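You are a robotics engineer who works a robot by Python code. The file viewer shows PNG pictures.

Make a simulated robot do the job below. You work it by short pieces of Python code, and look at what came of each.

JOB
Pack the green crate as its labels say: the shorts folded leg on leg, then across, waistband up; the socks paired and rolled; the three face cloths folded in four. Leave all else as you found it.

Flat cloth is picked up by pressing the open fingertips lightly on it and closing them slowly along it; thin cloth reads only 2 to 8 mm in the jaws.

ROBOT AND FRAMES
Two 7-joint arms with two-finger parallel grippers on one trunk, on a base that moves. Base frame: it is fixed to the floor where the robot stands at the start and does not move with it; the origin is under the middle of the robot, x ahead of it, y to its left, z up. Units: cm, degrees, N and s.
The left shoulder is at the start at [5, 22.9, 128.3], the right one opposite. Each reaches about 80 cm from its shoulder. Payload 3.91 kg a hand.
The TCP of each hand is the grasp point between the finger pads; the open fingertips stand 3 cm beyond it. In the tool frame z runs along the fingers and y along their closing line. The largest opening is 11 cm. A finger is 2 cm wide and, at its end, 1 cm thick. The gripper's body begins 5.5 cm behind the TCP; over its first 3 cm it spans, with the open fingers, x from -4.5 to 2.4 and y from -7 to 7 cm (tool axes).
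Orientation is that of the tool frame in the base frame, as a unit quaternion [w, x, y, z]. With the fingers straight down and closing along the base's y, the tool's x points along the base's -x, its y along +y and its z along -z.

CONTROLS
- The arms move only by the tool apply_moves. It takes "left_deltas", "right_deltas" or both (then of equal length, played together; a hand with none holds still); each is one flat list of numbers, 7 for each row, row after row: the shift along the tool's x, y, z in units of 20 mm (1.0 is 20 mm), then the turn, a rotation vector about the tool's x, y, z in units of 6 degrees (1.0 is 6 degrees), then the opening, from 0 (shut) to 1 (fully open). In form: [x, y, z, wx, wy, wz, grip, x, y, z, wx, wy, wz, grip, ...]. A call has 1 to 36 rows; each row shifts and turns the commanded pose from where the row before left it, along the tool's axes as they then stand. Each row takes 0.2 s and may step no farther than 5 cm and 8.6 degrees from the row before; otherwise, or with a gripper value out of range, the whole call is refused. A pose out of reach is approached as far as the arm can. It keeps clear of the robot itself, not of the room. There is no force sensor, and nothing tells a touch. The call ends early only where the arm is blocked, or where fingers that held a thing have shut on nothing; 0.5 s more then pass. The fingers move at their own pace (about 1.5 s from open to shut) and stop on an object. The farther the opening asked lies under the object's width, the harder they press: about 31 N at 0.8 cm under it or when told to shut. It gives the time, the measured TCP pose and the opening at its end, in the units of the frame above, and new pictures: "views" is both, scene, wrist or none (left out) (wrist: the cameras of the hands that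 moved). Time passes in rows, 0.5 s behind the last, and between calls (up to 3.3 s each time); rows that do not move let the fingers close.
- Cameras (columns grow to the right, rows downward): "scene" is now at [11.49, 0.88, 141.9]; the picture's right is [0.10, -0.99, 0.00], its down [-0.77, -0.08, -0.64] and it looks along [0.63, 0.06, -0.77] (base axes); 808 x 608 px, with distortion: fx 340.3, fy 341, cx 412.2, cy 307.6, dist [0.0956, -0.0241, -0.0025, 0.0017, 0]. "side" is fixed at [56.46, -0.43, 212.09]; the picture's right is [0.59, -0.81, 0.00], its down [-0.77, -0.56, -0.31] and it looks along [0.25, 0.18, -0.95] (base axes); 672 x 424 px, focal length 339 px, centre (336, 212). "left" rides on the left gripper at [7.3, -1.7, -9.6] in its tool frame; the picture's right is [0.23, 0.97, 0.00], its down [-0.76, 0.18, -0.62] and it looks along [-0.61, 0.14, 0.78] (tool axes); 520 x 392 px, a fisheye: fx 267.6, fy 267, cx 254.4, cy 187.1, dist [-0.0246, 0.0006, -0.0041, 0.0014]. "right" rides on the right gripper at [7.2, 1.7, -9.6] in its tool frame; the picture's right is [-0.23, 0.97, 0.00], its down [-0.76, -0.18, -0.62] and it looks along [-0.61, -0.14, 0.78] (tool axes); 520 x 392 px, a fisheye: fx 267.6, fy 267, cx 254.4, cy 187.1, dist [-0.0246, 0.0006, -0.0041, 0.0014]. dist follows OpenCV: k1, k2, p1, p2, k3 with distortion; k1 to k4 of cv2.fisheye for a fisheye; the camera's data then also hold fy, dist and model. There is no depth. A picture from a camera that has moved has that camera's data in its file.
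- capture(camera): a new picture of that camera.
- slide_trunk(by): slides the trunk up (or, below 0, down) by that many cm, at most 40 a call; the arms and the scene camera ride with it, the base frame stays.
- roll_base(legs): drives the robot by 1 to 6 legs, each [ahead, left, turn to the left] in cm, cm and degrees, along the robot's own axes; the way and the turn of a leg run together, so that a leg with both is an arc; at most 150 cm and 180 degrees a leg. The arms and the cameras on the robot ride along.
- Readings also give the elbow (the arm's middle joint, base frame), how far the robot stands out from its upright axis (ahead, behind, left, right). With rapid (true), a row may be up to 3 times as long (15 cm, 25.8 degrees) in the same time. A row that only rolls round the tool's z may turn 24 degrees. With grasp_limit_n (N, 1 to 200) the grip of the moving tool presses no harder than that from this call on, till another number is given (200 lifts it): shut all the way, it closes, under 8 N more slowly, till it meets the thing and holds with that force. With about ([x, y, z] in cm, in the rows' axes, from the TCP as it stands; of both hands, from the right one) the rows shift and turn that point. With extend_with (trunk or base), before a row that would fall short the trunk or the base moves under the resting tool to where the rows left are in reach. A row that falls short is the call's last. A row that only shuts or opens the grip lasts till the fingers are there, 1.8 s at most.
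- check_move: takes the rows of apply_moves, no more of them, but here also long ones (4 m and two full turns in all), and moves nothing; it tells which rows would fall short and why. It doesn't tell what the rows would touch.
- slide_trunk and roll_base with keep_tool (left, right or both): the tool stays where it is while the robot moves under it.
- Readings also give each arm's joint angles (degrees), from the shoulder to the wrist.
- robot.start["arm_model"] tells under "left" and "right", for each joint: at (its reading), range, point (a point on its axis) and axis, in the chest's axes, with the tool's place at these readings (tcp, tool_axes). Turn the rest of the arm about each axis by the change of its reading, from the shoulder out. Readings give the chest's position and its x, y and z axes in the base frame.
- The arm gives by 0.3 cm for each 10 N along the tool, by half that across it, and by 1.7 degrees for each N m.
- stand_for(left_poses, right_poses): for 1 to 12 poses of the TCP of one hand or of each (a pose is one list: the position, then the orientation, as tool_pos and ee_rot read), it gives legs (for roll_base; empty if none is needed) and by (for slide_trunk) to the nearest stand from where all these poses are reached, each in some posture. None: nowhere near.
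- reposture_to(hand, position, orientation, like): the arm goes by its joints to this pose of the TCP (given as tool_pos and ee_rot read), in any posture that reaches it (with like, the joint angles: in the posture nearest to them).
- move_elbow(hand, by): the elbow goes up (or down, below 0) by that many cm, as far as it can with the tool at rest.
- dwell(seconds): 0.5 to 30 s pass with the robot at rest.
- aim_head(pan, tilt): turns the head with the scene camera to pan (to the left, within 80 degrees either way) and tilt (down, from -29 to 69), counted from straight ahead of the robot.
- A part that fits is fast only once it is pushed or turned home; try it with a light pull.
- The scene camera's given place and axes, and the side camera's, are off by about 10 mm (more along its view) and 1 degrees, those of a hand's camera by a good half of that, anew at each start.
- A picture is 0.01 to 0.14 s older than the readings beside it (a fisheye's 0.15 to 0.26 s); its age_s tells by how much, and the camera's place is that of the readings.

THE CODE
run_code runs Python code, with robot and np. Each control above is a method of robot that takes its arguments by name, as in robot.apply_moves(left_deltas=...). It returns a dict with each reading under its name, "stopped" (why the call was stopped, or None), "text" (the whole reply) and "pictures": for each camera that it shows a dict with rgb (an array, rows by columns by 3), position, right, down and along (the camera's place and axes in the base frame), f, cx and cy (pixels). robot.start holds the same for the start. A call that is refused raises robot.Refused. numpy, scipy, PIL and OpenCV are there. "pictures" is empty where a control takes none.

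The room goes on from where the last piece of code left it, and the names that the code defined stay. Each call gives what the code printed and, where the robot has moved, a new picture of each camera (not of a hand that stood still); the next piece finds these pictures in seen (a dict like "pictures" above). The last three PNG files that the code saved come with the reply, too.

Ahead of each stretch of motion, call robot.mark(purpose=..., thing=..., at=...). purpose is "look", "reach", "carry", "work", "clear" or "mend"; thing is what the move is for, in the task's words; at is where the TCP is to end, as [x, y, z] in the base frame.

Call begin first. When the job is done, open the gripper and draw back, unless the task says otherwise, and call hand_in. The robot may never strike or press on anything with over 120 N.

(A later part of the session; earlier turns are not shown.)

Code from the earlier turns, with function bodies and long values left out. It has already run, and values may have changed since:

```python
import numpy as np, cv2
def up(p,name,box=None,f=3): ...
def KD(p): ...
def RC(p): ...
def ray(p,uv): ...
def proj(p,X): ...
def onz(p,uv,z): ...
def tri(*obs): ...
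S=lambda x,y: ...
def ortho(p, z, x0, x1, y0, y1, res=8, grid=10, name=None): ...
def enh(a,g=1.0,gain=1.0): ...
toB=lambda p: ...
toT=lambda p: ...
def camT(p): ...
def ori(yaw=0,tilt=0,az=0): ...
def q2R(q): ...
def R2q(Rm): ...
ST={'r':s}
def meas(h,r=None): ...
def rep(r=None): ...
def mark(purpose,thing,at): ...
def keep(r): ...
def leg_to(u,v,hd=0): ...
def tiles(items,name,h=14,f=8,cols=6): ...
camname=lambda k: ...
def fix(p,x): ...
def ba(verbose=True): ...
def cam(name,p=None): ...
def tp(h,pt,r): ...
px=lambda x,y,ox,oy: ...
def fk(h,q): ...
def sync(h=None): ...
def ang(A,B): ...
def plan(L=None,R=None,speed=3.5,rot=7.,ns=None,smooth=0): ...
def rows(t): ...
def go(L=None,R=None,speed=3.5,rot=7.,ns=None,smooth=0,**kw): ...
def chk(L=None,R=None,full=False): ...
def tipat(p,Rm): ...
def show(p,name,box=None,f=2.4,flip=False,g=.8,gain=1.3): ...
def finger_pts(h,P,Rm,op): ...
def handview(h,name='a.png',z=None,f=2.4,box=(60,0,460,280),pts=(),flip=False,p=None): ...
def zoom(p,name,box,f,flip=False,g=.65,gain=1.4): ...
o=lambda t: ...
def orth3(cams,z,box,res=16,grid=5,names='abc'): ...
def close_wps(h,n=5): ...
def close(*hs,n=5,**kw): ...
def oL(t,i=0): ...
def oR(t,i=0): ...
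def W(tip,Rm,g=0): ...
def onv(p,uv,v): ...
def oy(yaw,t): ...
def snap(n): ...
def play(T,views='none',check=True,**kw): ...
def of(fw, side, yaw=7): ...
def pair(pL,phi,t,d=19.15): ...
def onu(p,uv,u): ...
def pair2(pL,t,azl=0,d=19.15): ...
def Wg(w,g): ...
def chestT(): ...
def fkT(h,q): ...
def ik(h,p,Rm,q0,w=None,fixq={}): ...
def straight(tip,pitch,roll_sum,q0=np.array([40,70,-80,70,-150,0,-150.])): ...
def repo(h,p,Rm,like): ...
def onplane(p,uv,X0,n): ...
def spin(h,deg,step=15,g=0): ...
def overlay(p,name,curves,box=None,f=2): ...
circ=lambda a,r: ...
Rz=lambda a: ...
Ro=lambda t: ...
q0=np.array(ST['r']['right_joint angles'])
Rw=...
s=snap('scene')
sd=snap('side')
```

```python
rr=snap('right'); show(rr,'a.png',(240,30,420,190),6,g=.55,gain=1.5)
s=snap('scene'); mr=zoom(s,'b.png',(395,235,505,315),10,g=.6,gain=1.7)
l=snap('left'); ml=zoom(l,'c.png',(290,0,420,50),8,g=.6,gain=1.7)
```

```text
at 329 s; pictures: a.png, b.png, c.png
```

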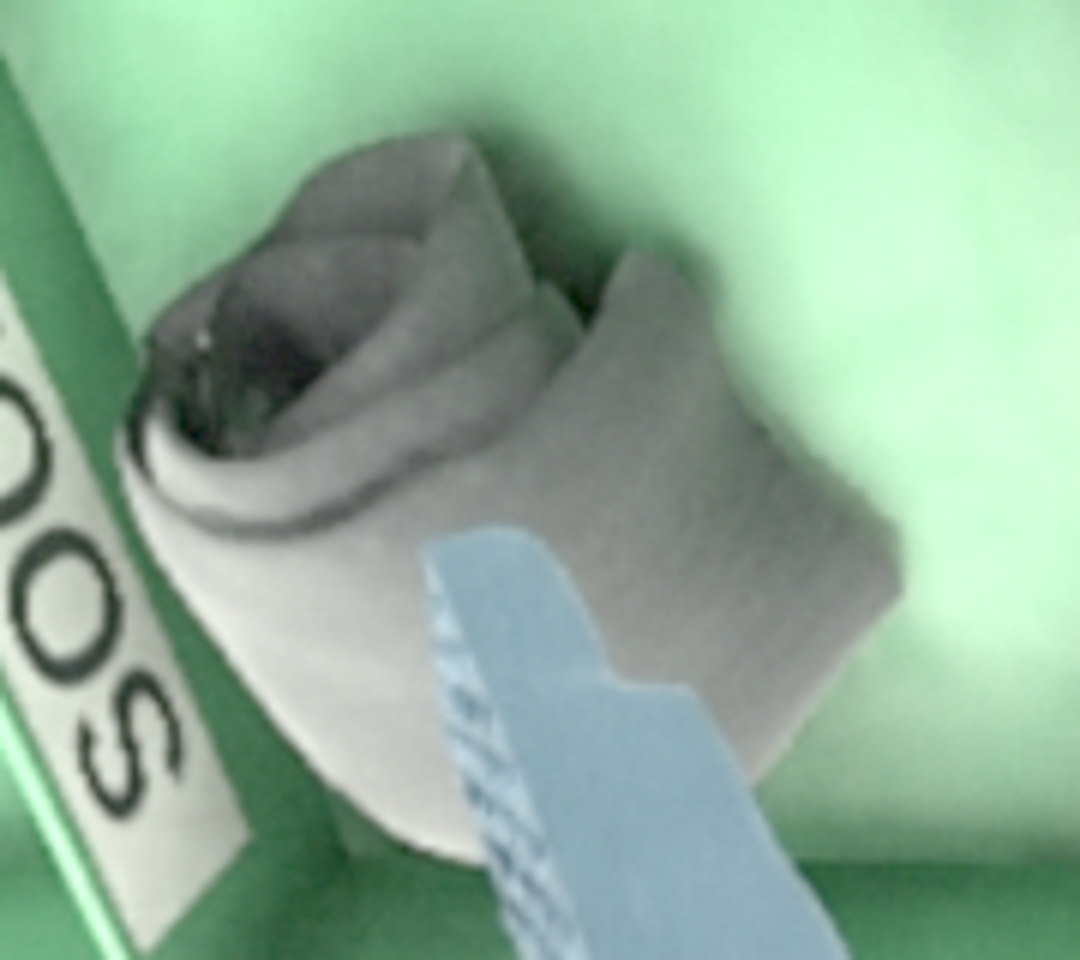

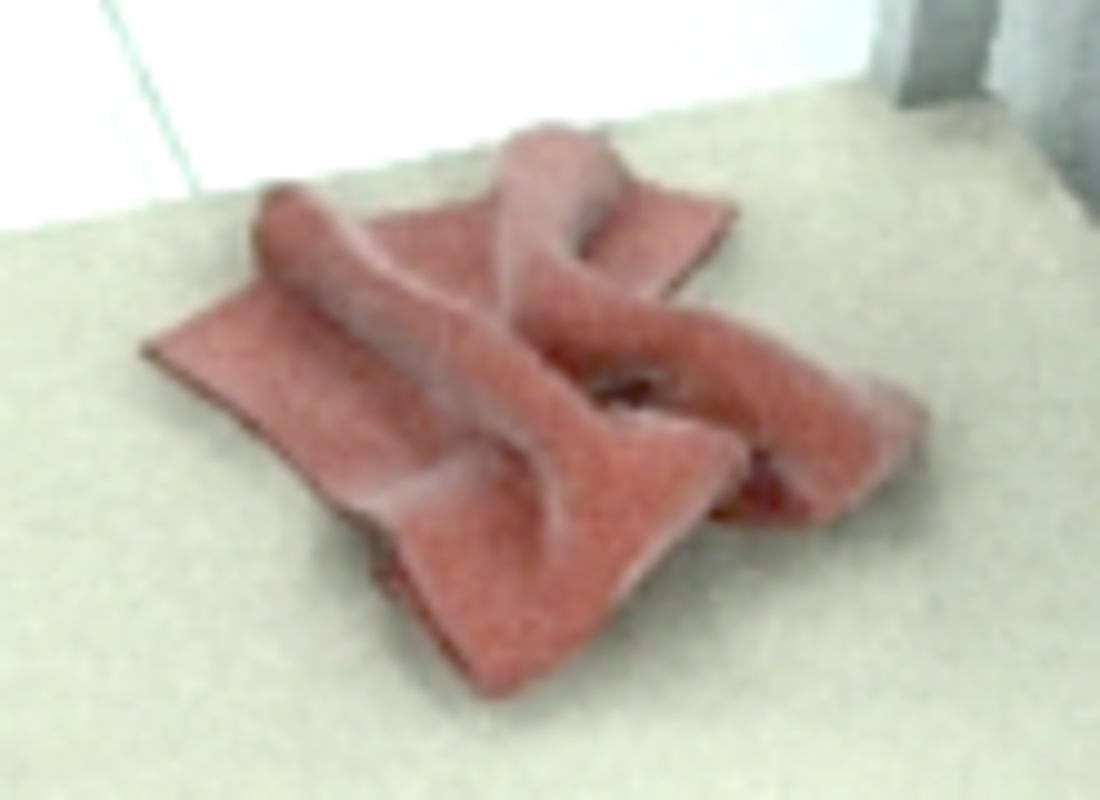

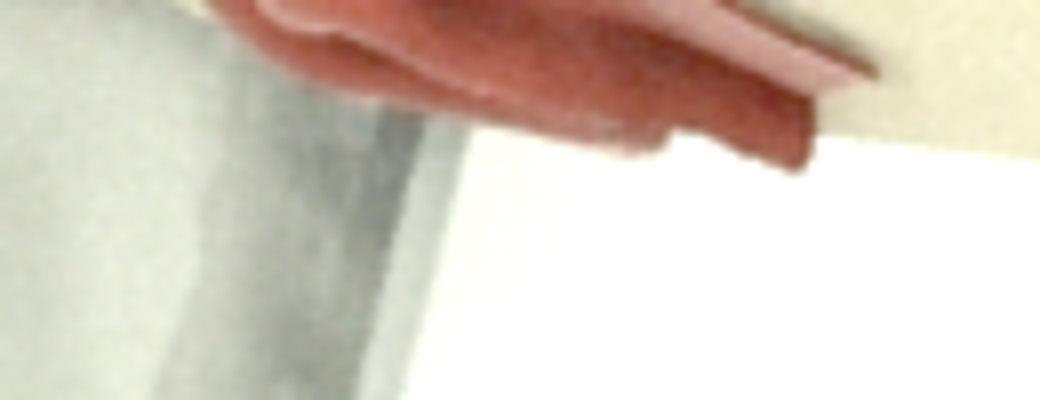

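```python
print('near corner',onz(s,mr(495,695),80.6),onz(s,mr(495,695),81.5),'left edge',onz(s,mr(400,560),81.5),'far left',onz(s,mr(142,350),80.6),'far right',onz(s,mr(738,207),80.6),'right edge',onz(s,mr(620,590),82))
Rr=ori(15,36,12)
Rw=[([80,-9,138],ori(65,40,-20),.5),([70,2,131],ori(45,36,-20),.5),([69,3,117],ori(28,33,-10),.45),([74,1,105],ori(18,36,0),.45)]
q0=np.array(ST['r']['right_joint angles'])
for w in Rw:
    o=ik('right',np.array(w[0],float),w[1],q0); q0=o[0]; print(o,(np.array(w[0])+3*w[1][:,2]).round(1))
mark('reach','red face cloth (near corner)',[96,-12,83])
r=go(R=Rw[:2],speed=3.5,smooth=1,views='none'); rep()
```

```text
near corner [ 96.16 -12.13  80.6 ] [ 95.33 -11.78  81.5 ] left edge [100.73 -11.02  81.5 ] far left [111.92  -6.98  80.6 ] far right [113.4  -25.73  80.6 ] right edge [ 97.6  -15.95  82.  ]
(array([125.,  45., -90.,  98.,  80., -98., -16.]), np.float64(0.0), np.float64(0.0), array([ 53., -28., 142.])) [ 81.8  -9.7 135.7]
(array([ 124.,   35.,  -89.,  119.,   89., -102.,   35.]), np.float64(0.0), np.float64(0.0), array([ 55., -24., 143.])) [ 71.7   1.4 128.6]
(array([107.,  38., -97., 132.,  70., -92.,  65.]), np.float64(0.0), np.float64(0.0), array([ 58., -25., 135.])) [ 70.6   2.7 114.5]
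(array([  90.,   44., -106.,  125.,   43.,  -75.,   74.]), np.float64(0.0), np.float64(0.0), array([ 57., -28., 128.])) [ 75.8   1.  102.6]
left tcp [ 69.92  23.31 107.98] tip [ 70.92  20.53 107.47] z [ 0.33 -0.93 -0.17] y [ 0.94  0.34 -0.  ] open 4.84 elb [ 41.  60. 107.] q [ 14.  45. -30. 118. 101. -35. -54.]
right tcp [ 70.09   2.03 131.02] tip [ 71.75   1.42 128.59] z [ 0.55 -0.2  -0.81] y [-0.55  0.64 -0.54] open 5.45 elb [ 55. -24. 143.] q [ 124.   35.  -89.  119.   88. -102.   34.]
t 331.4 chest [ 28.4  15.5 128.2] head -0.3 out [46.0, 30.0, 51.0, 45.0]
at 331 s; pictures: scene, right, side
```

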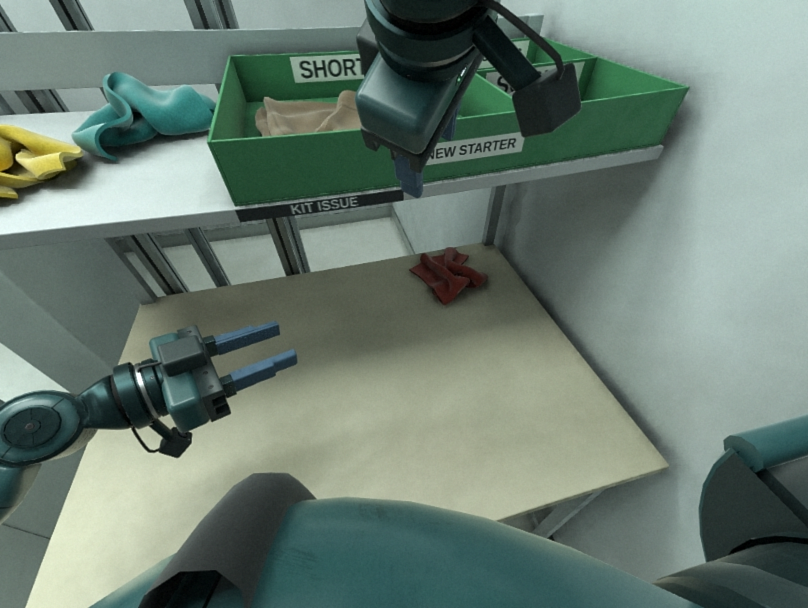

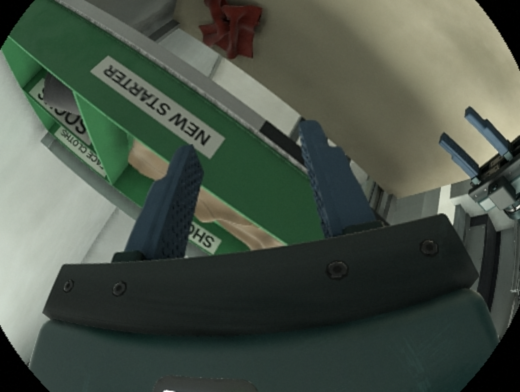

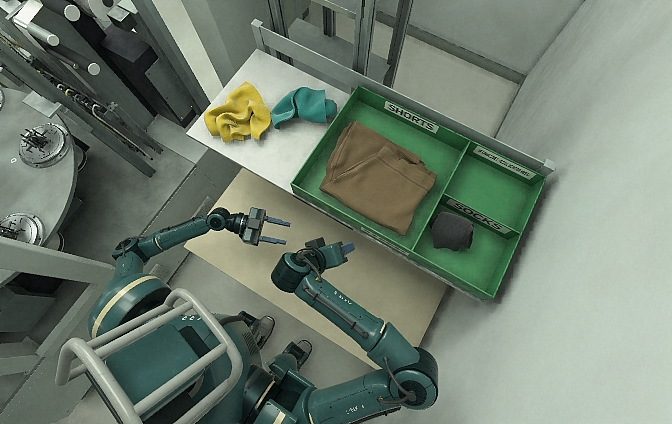

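```python
r=keep(robot.slide_trunk(by=-10)); sync()
hov=np.array([95.3,-12.2,85.])
Rw=[([70,5,108],ori(30,33,-15),.45),([78,6,96],ori(18,36,-10),.45),([88,-1,91],ori(15,36,3),.45),W(hov,Rr,.45)]
q0=np.array(ST['r']['right_joint angles'])
for w in Rw:
    o=ik('right',np.array(w[0],float),w[1],q0); q0=o[0]; print(o)
r=go(R=Rw,speed=3.5,smooth=2,views='none'); rep()
rr=snap('right'); mrr=zoom(rr,'a.png',(100,20,400,260),3.6,flip=True,g=.7,gain=1.5)
s=snap('scene'); mr=zoom(s,'b.png',(380,170,560,310),6,g=.6,gain=1.6)
```

```text
(array([109.,  32., -96., 126.,  73., -94.,  63.]), np.float64(0.0), np.float64(0.0), array([ 59., -22., 127.]))
(array([  93.,   29., -106.,  112.,   50.,  -80.,   73.]), np.float64(0.0), np.float64(0.0), array([ 61., -21., 119.]))
(array([  86.,   36., -106.,   91.,   51.,  -54.,   58.]), np.float64(0.0), np.float64(0.0), array([ 59., -24., 116.]))
(array([  79.,   42., -102.,   70.,   72.,  -36.,   25.]), np.float64(0.0), np.float64(0.0), array([ 57., -27., 113.]))
left tcp [69.88 23.31 98.  ] tip [70.88 20.53 97.49] z [ 0.33 -0.93 -0.17] y [ 0.94  0.34 -0.  ] open 4.84 elb [40. 60. 97.] q [ 13.  45. -30. 118. 101. -35. -54.]
right tcp [ 93.51 -12.53  87.3 ] tip [ 95.25 -12.18  84.88] z [ 0.58  0.12 -0.81] y [-0.24  0.97 -0.03] open 4.87 elb [ 57. -27. 114.] q [  82.   42. -107.   70.   72.  -34.   28.]
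t 337.6 chest [ 28.4  15.5 118.3] head -0.3 out [68.0, 30.0, 51.0, 49.0]
at 338 s; pictures: scene, right, left, side, a.png, b.png
```

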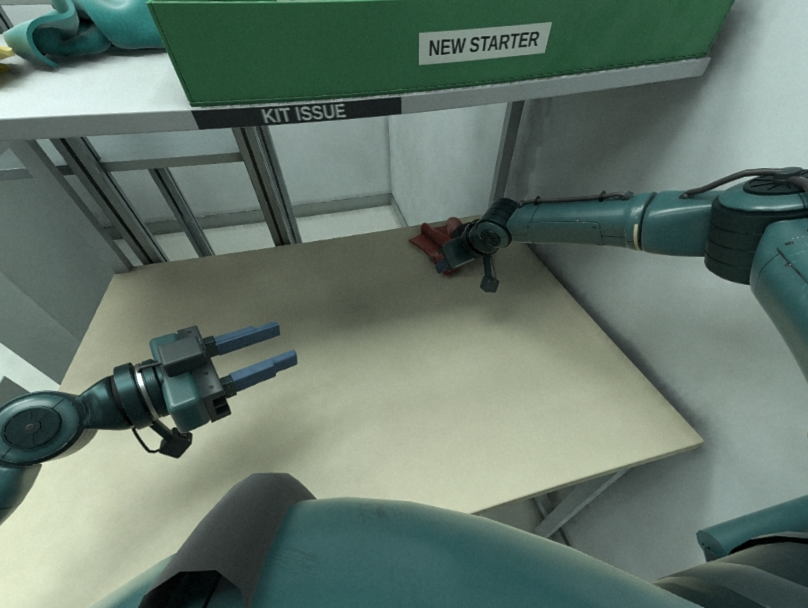

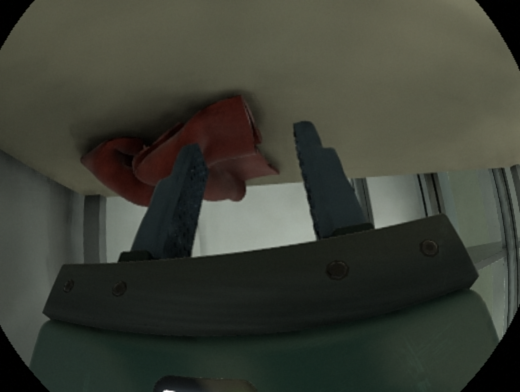

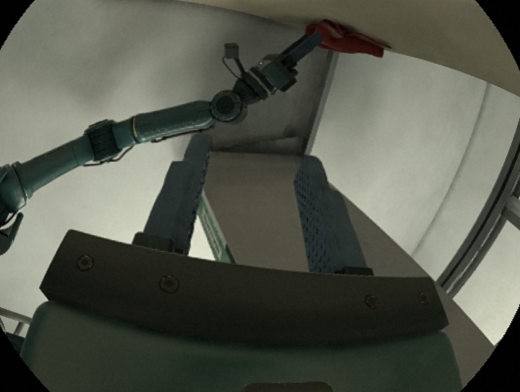

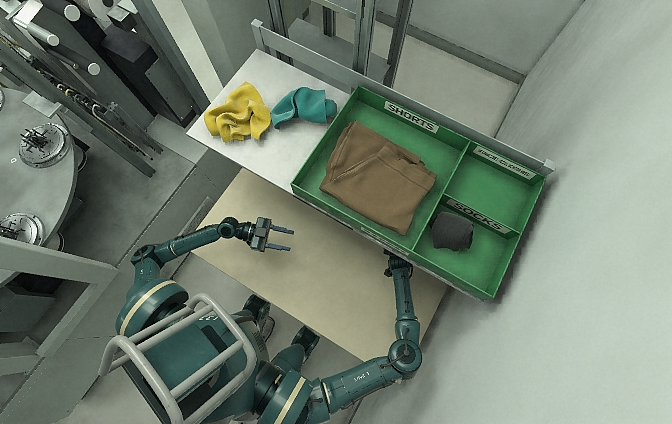

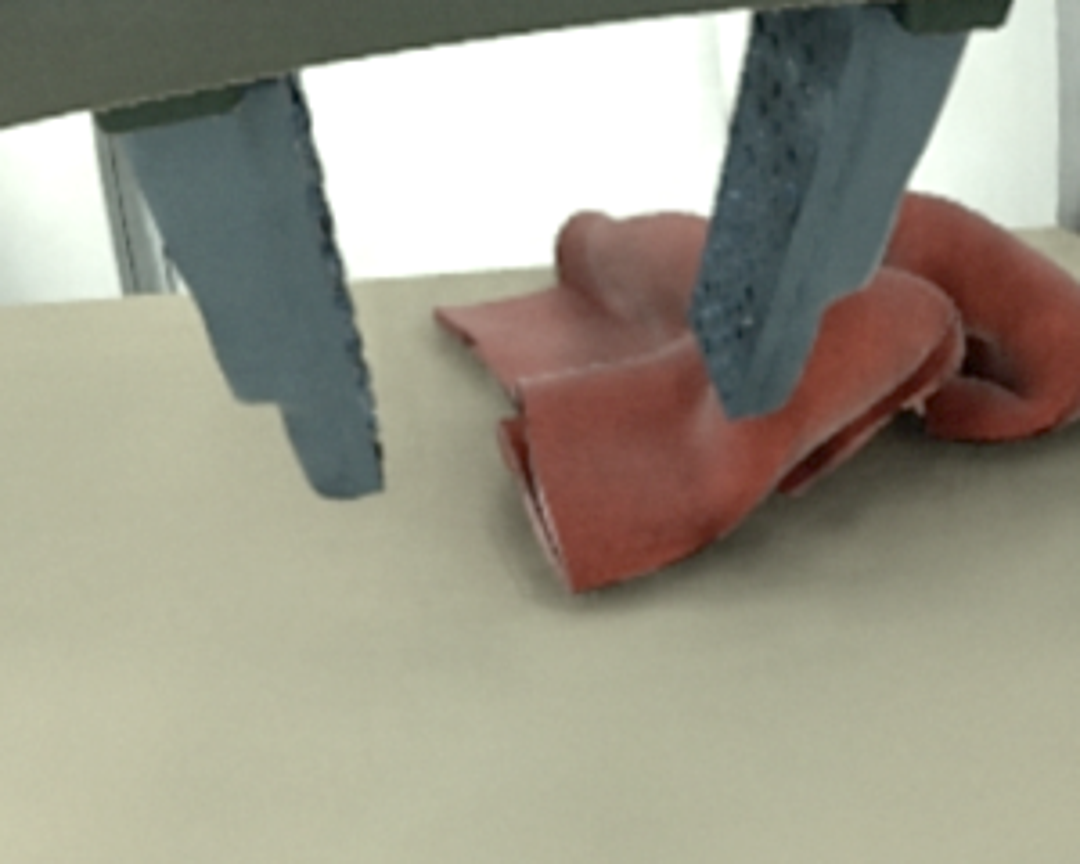

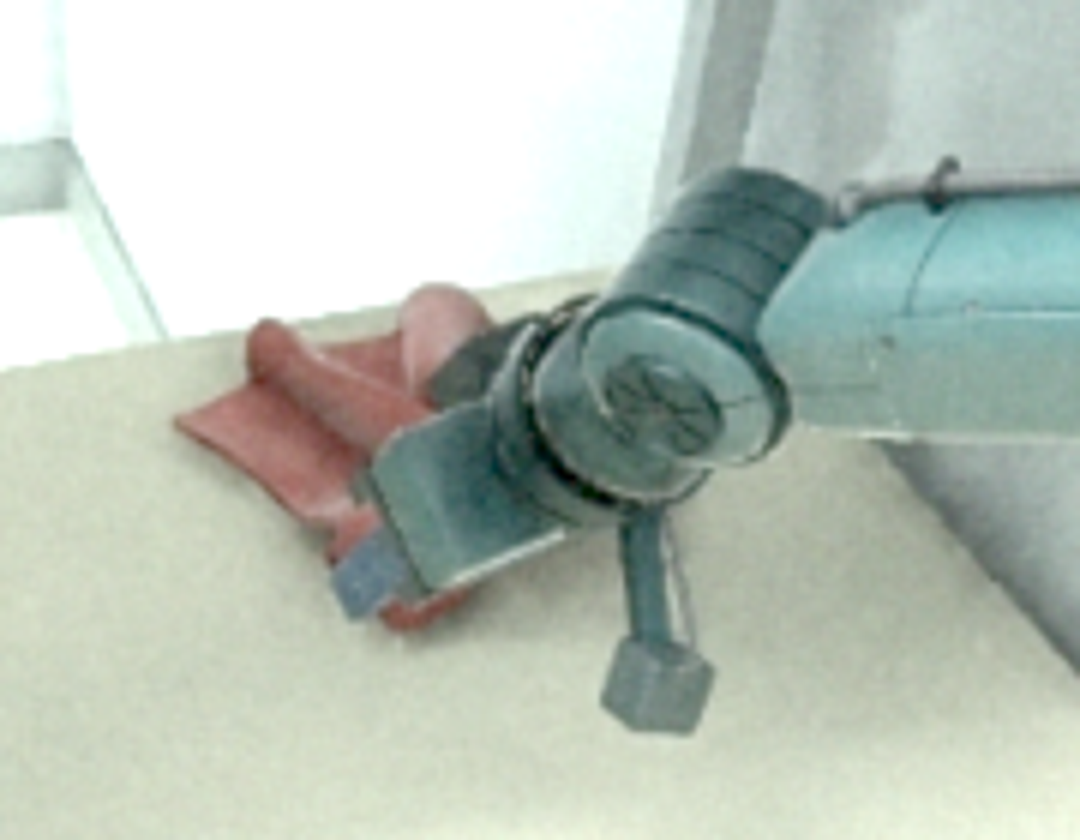

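```python
print(onz(rr,mrr(573,592),80.8),onz(rr,mrr(505,425),81.5),onz(rr,mrr(435,312),80.7))
g=np.array([98,-12.9,81.05])
mark('reach','red face cloth (near fold)',tipat(g,Rr))
r=go(R=[W([97.2,-12.9,83],Rr,.45),W(g,Rr,.45),(None,None,.2),(None,None,0)],speed=[1.5,1,1,1],views='none'); rep()
rr=snap('right'); mrr=zoom(rr,'a.png',(100,20,400,260),3.6,flip=True,g=.7,gain=1.5)
if r['right_opening']>.2:
    mark('carry','red face cloth to the middle of the table',[68,8,85])
    r=go(R=[W([95,-11.5,82.6],Rr),W([82,0,82.6],ori(8,30,0)),W([70,9,82.6],ori(0,22,0))],speed=[1.5,3,3],smooth=1,views='none'); rep()
s=snap('scene'); show(s,'b.png',(200,170,600,500),2.6)
```

```text
[ 96.2  -12.25  80.8 ] [101.78 -10.69  81.5 ] [112.78  -7.32  80.7 ]
left tcp [69.87 23.31 98.01] tip [70.87 20.53 97.5 ] z [ 0.33 -0.93 -0.17] y [ 0.94  0.34 -0.  ] open 4.84 elb [40. 60. 97.] q [ 13.  45. -30. 118. 101. -35. -54.]
right tcp [ 96.21 -13.23  83.37] tip [ 97.94 -12.87  80.94] z [ 0.58  0.12 -0.81] y [-0.25  0.97 -0.03] open 0.78 elb [ 59. -23. 111.] q [  75.   34. -103.   54.   82.  -30.   13.]
t 340.2 chest [ 28.4  15.5 118.3] head -0.3 out [71.0, 30.0, 51.0, 45.0]
left tcp [69.88 23.3  98.01] tip [70.88 20.52 97.5 ] z [ 0.34 -0.93 -0.17] y [ 0.94  0.34 -0.  ] open 4.84 elb [40. 60. 97.] q [ 13.  45. -30. 118. 101. -35. -54.]
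right tcp [68.98  9.07 85.35] tip [70.1   9.07 82.57] z [ 0.37  0.   -0.93] y [0.01 1.   0.  ] open 0.75 elb [ 61. -20. 111.] q [  77.   27. -106.  114.   47.  -77.   98.]
t 343.6 chest [ 28.4  15.5 118.3] head -0.4 out [46.0, 30.0, 51.0, 41.0]
at 344 s; pictures: scene, right, side, a.png, b.png
```

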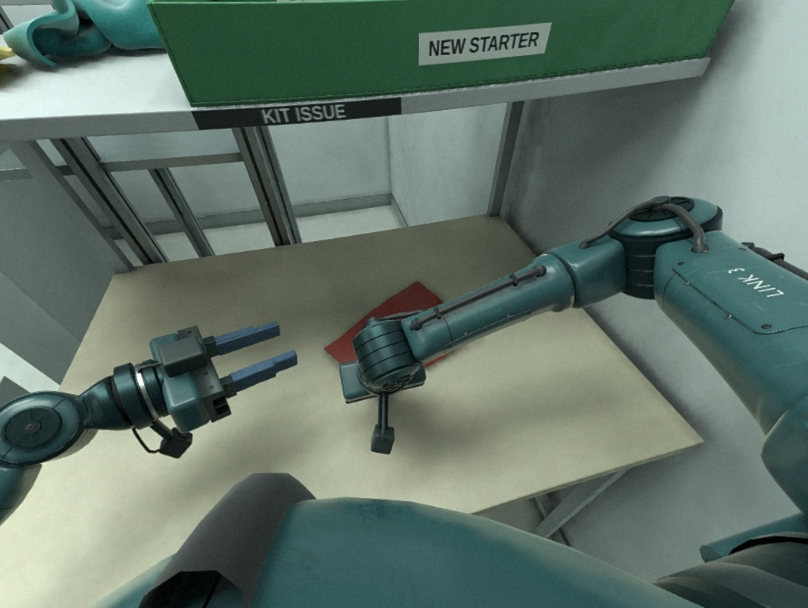

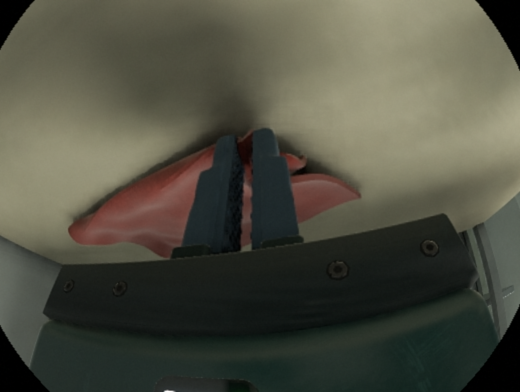

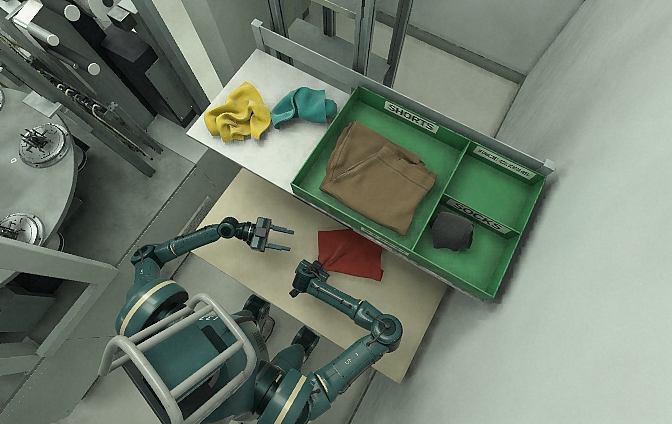

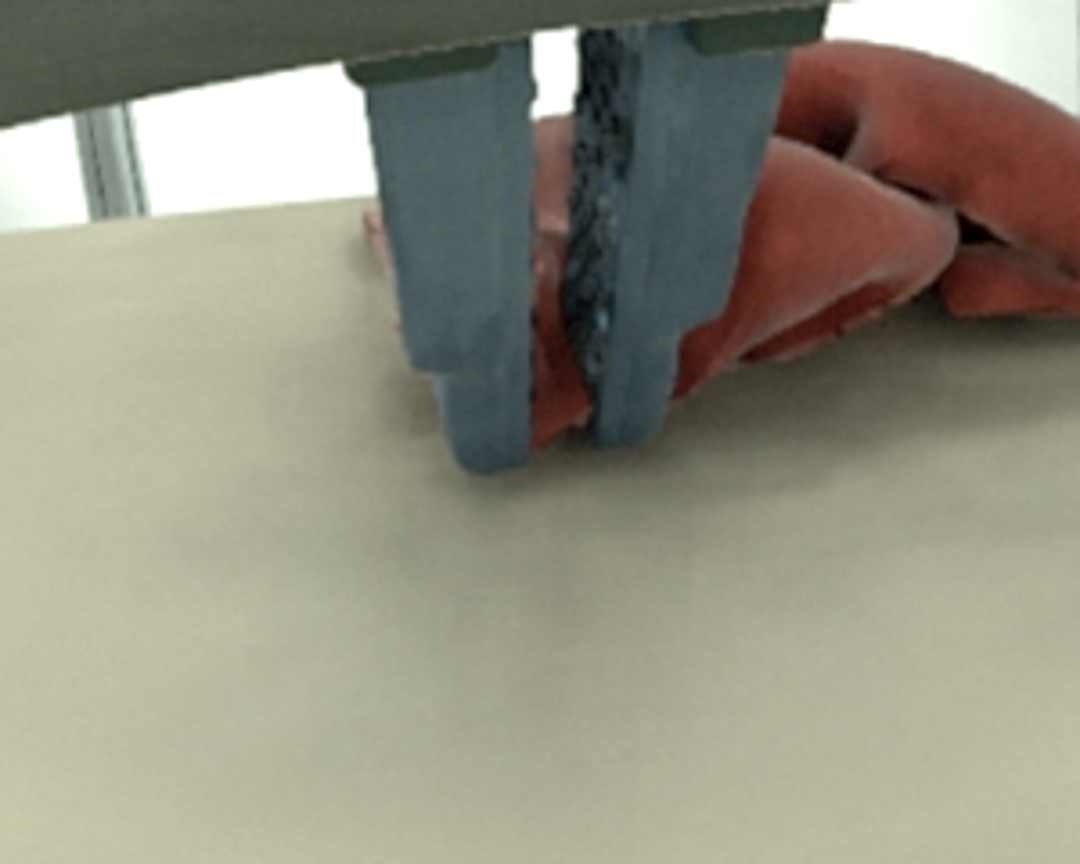

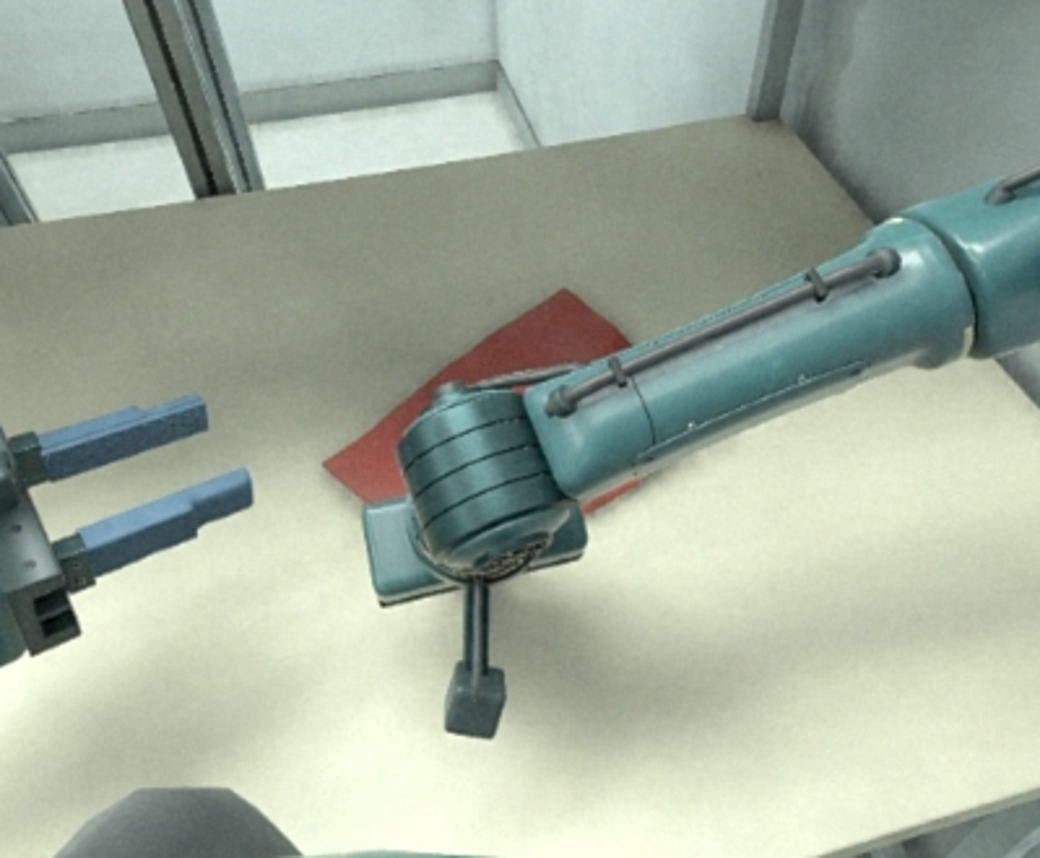

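```python
sd=snap('side'); s=snap('scene'); rr=snap('right')
orth3([sd,s],80.6,(55,110,-25,30),res=17,names='ab'); show(rr,'c.png',(40,90,400,280),3,flip=True,g=.7,gain=1.4)
```

```text
at 344 s; pictures: a.png, b.png, c.png
```

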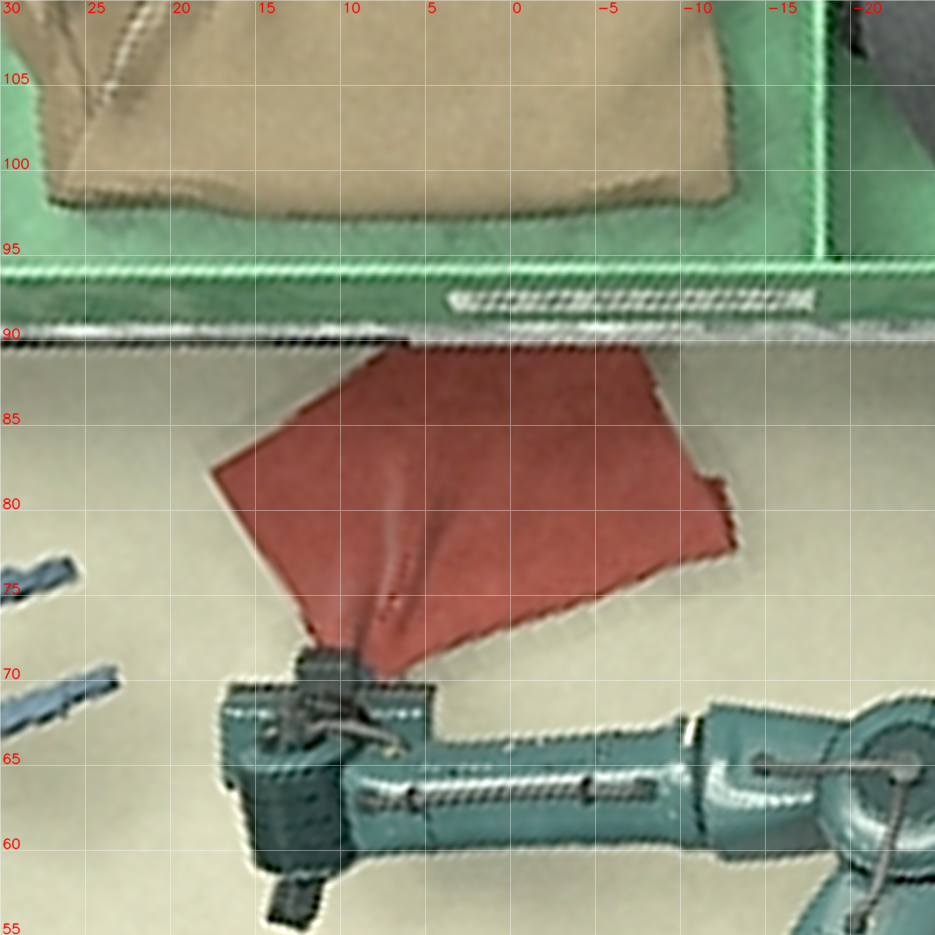

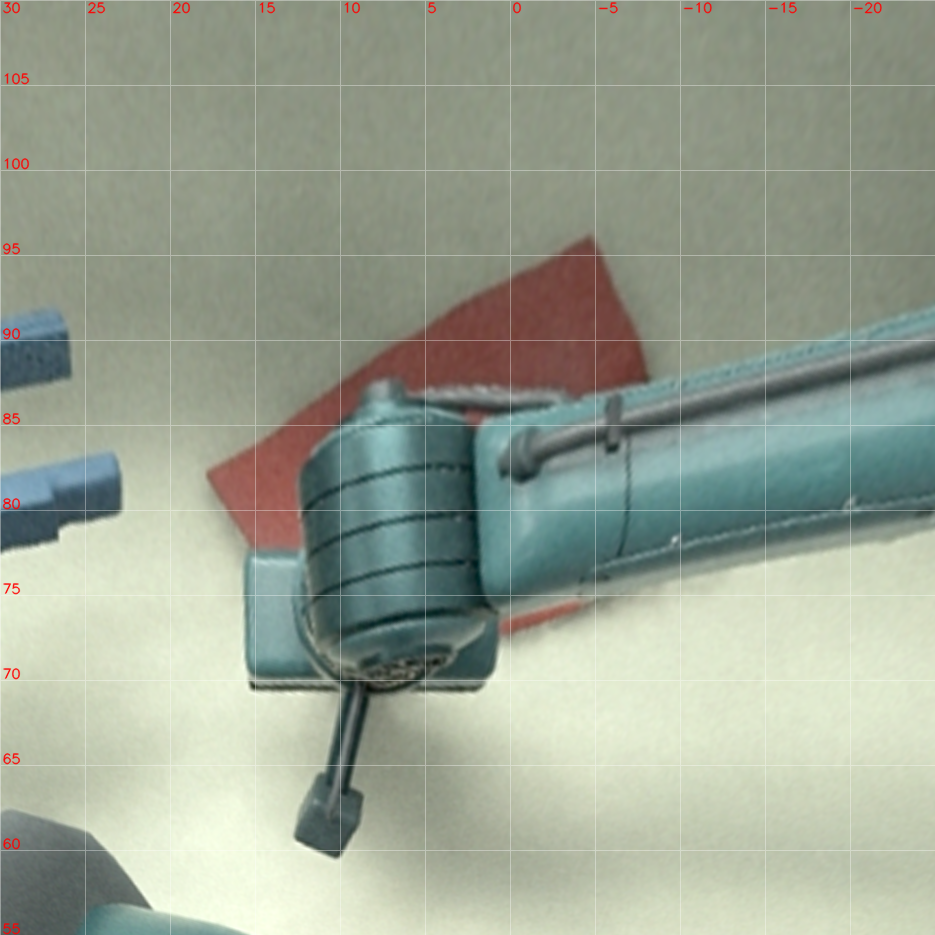

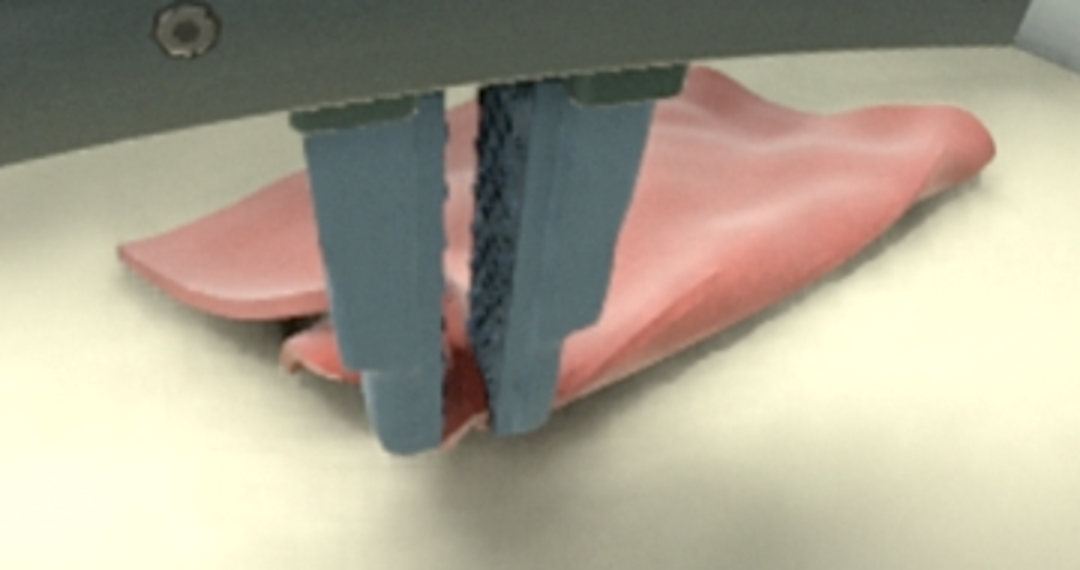

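```python
mark('carry','red face cloth to the middle of the table',[56,21,85])
r=keep(robot.roll_base(legs=[leg_to(19.5,25,0)])); sync()
Rq=ori(-10,15,0)
r=go(L=[([64,38,98],ori(-68,50,-70),.45),([67,41,96],ori(-68,15,-70),.45)],R=[W([58.5,20.5,82.3],ori(-5,18,0)),W([56.5,22,81.5],Rq)],speed=2.5,views='none')
mark('clear','red face cloth',[62,12,94])
r=go(R=[(None,None,.35),W([57,21,86],Rq,.4),W([66,10,89],ori(50,8,0),.45)],speed=3,views='none'); rep()
sd=snap('side'); s=snap('scene')
orth3([sd,s],80.6,(45,95,-5,50),res=18,names='ab')
```

```text
left tcp [66.99 41.02 95.98] tip [67.26 40.3  93.08] z [ 0.09 -0.24 -0.97] y [ 0.93  0.37 -0.01] open 4.84 elb [ 46.  67. 106.] q [ 58.  41. -55. 103.  74. -92. -16.]
right tcp [65.6  10.03 91.97] tip [66.01 10.03 89.  ] z [ 0.14  0.   -0.99] y [-0.76  0.64 -0.1 ] open 5.05 elb [ 50. -16. 117.] q [  89.   40. -102.  106.   78.  -75.   19.]
t 351.6 chest [ 19.5  24.9 118.4] head 0.1 out [53.0, 30.0, 49.0, 48.0]
at 352 s; pictures: scene, right, left, side, a.png, b.png
```

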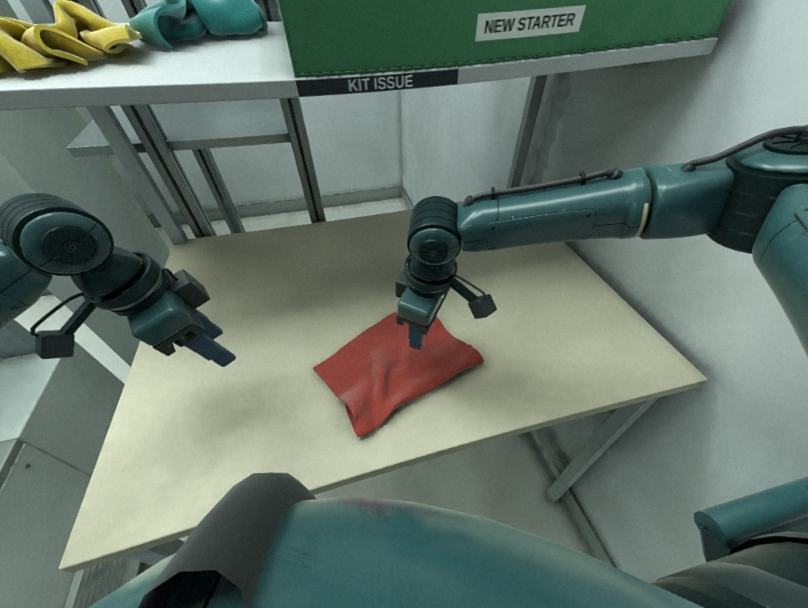

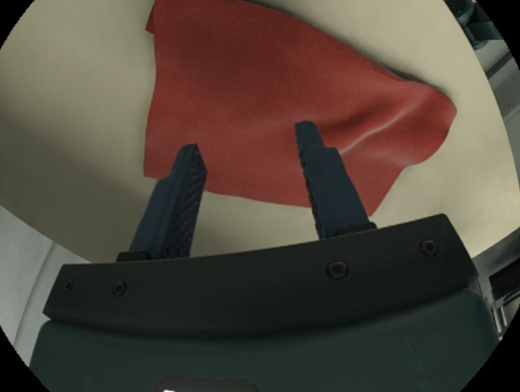

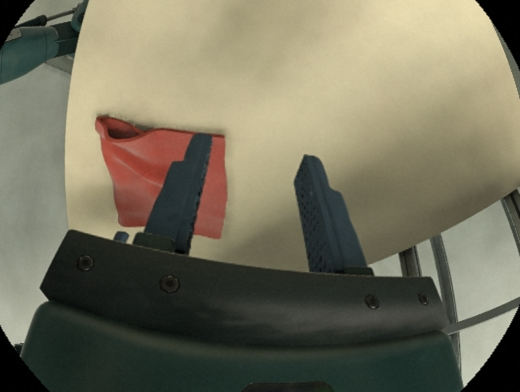

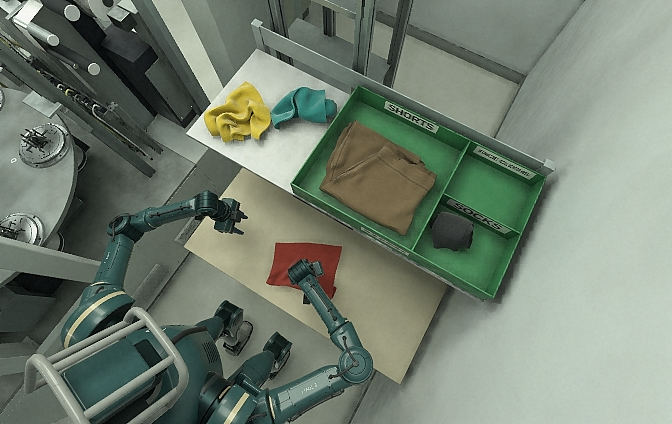

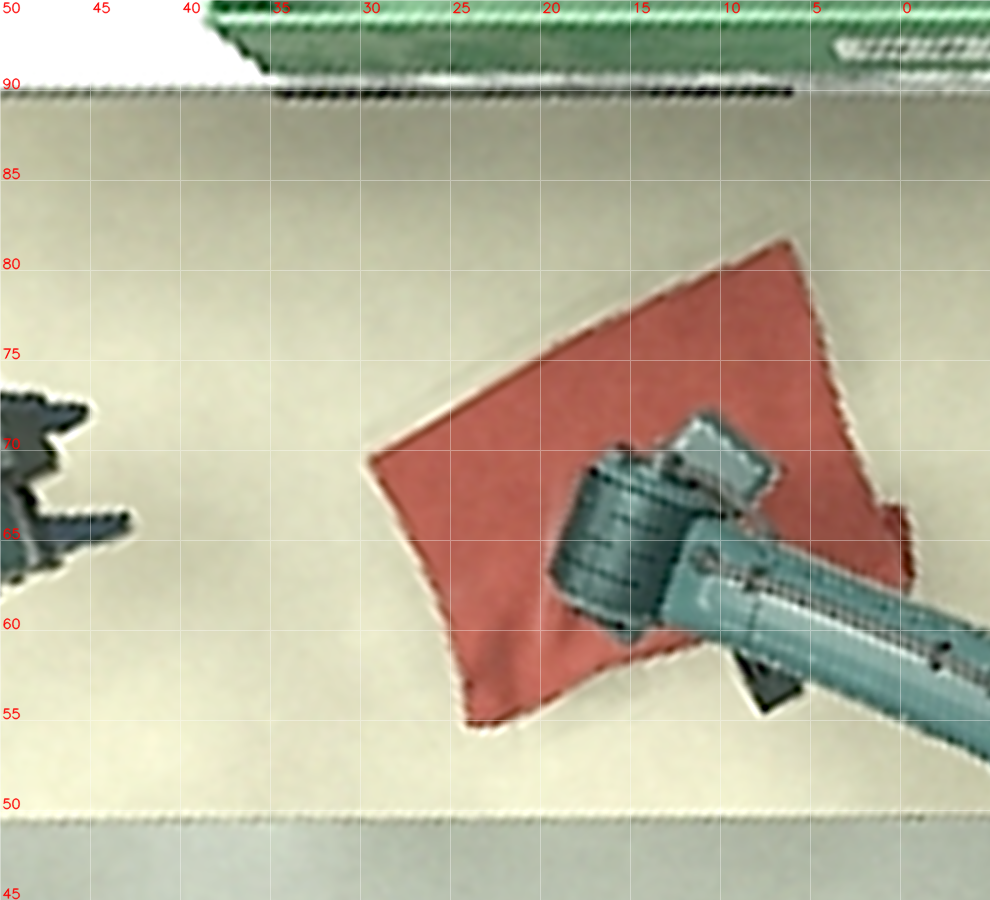

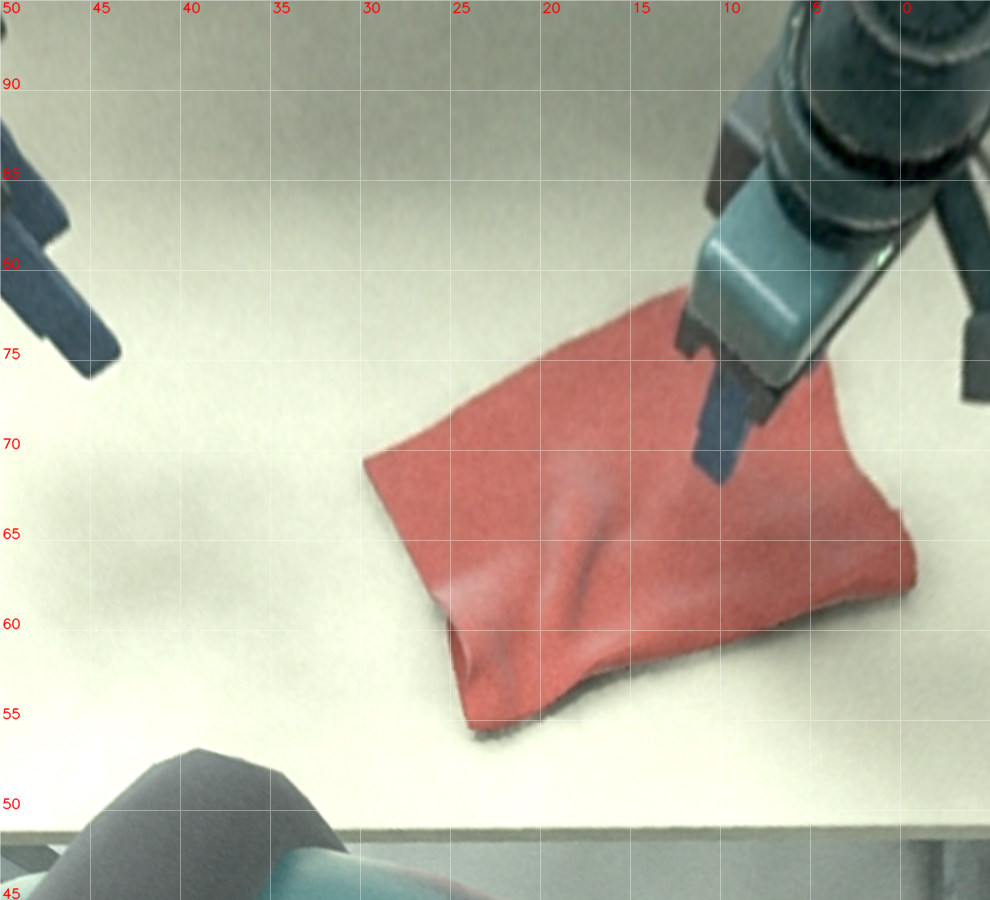

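```python
def edge_grips(A,B,inset=1.7,depth=3.4,out=.7):
    # A: left hand's corner, B: right hand's corner; outward normal is to the left of A->B
    A=np.array(A,float);B=np.array(B,float); e=(B-A)/np.linalg.norm(B-A); n=np.array([-e[1],e[0]])
    c=(depth-out)/2
    return A+inset*e-c*n, B-inset*e-c*n, np.degrees(np.arctan2(n[1],n[0])), (depth+out)/11
gl,gr,az,op=edge_grips((69.4,29.7),(81.7,6.3)); print(gl,gr,az,op)
RL=ori(az-90,0,0); RR=ori(az+90,0,0)
mark('reach','red face cloth (two far corners)',[*gr,83.3])
r=go(L=[W([*gl,84],RL,op)],R=[W([*gr,84],RR,op)],speed=3,rot=8,views='none'); rep()
pl=handview('left','a.png',z=80.5,box=(100,20,420,260),f=3); pr=handview('right','b.png',z=80.5,box=(100,20,420,260),f=3)
```

```text
[69.   27.57] [79.71  7.18] 27.728257422319125 0.3727272727272727
left tcp [68.98 27.6  87.01] tip [68.98 27.61 84.01] z [-0.  0. -1.] y [0.88 0.47 0.  ] open 4.23 elb [ 52.  52. 104.] q [ 61.  11. -70.  76.  59. -96.  -4.]
right tcp [79.74  7.3  86.99] tip [79.73  7.3  83.99] z [-0. -0. -1.] y [-0.88 -0.47  0.  ] open 4.15 elb [ 54.  -6. 114.] q [  81.   19. -100.   50.   92.  -76.  -86.]
t 353.9 chest [ 19.4  25.  118.4] head 0.1 out [66.0, 30.0, 34.0, 38.0]
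at 354 s; pictures: scene, right, left, side, a.png, b.png
```

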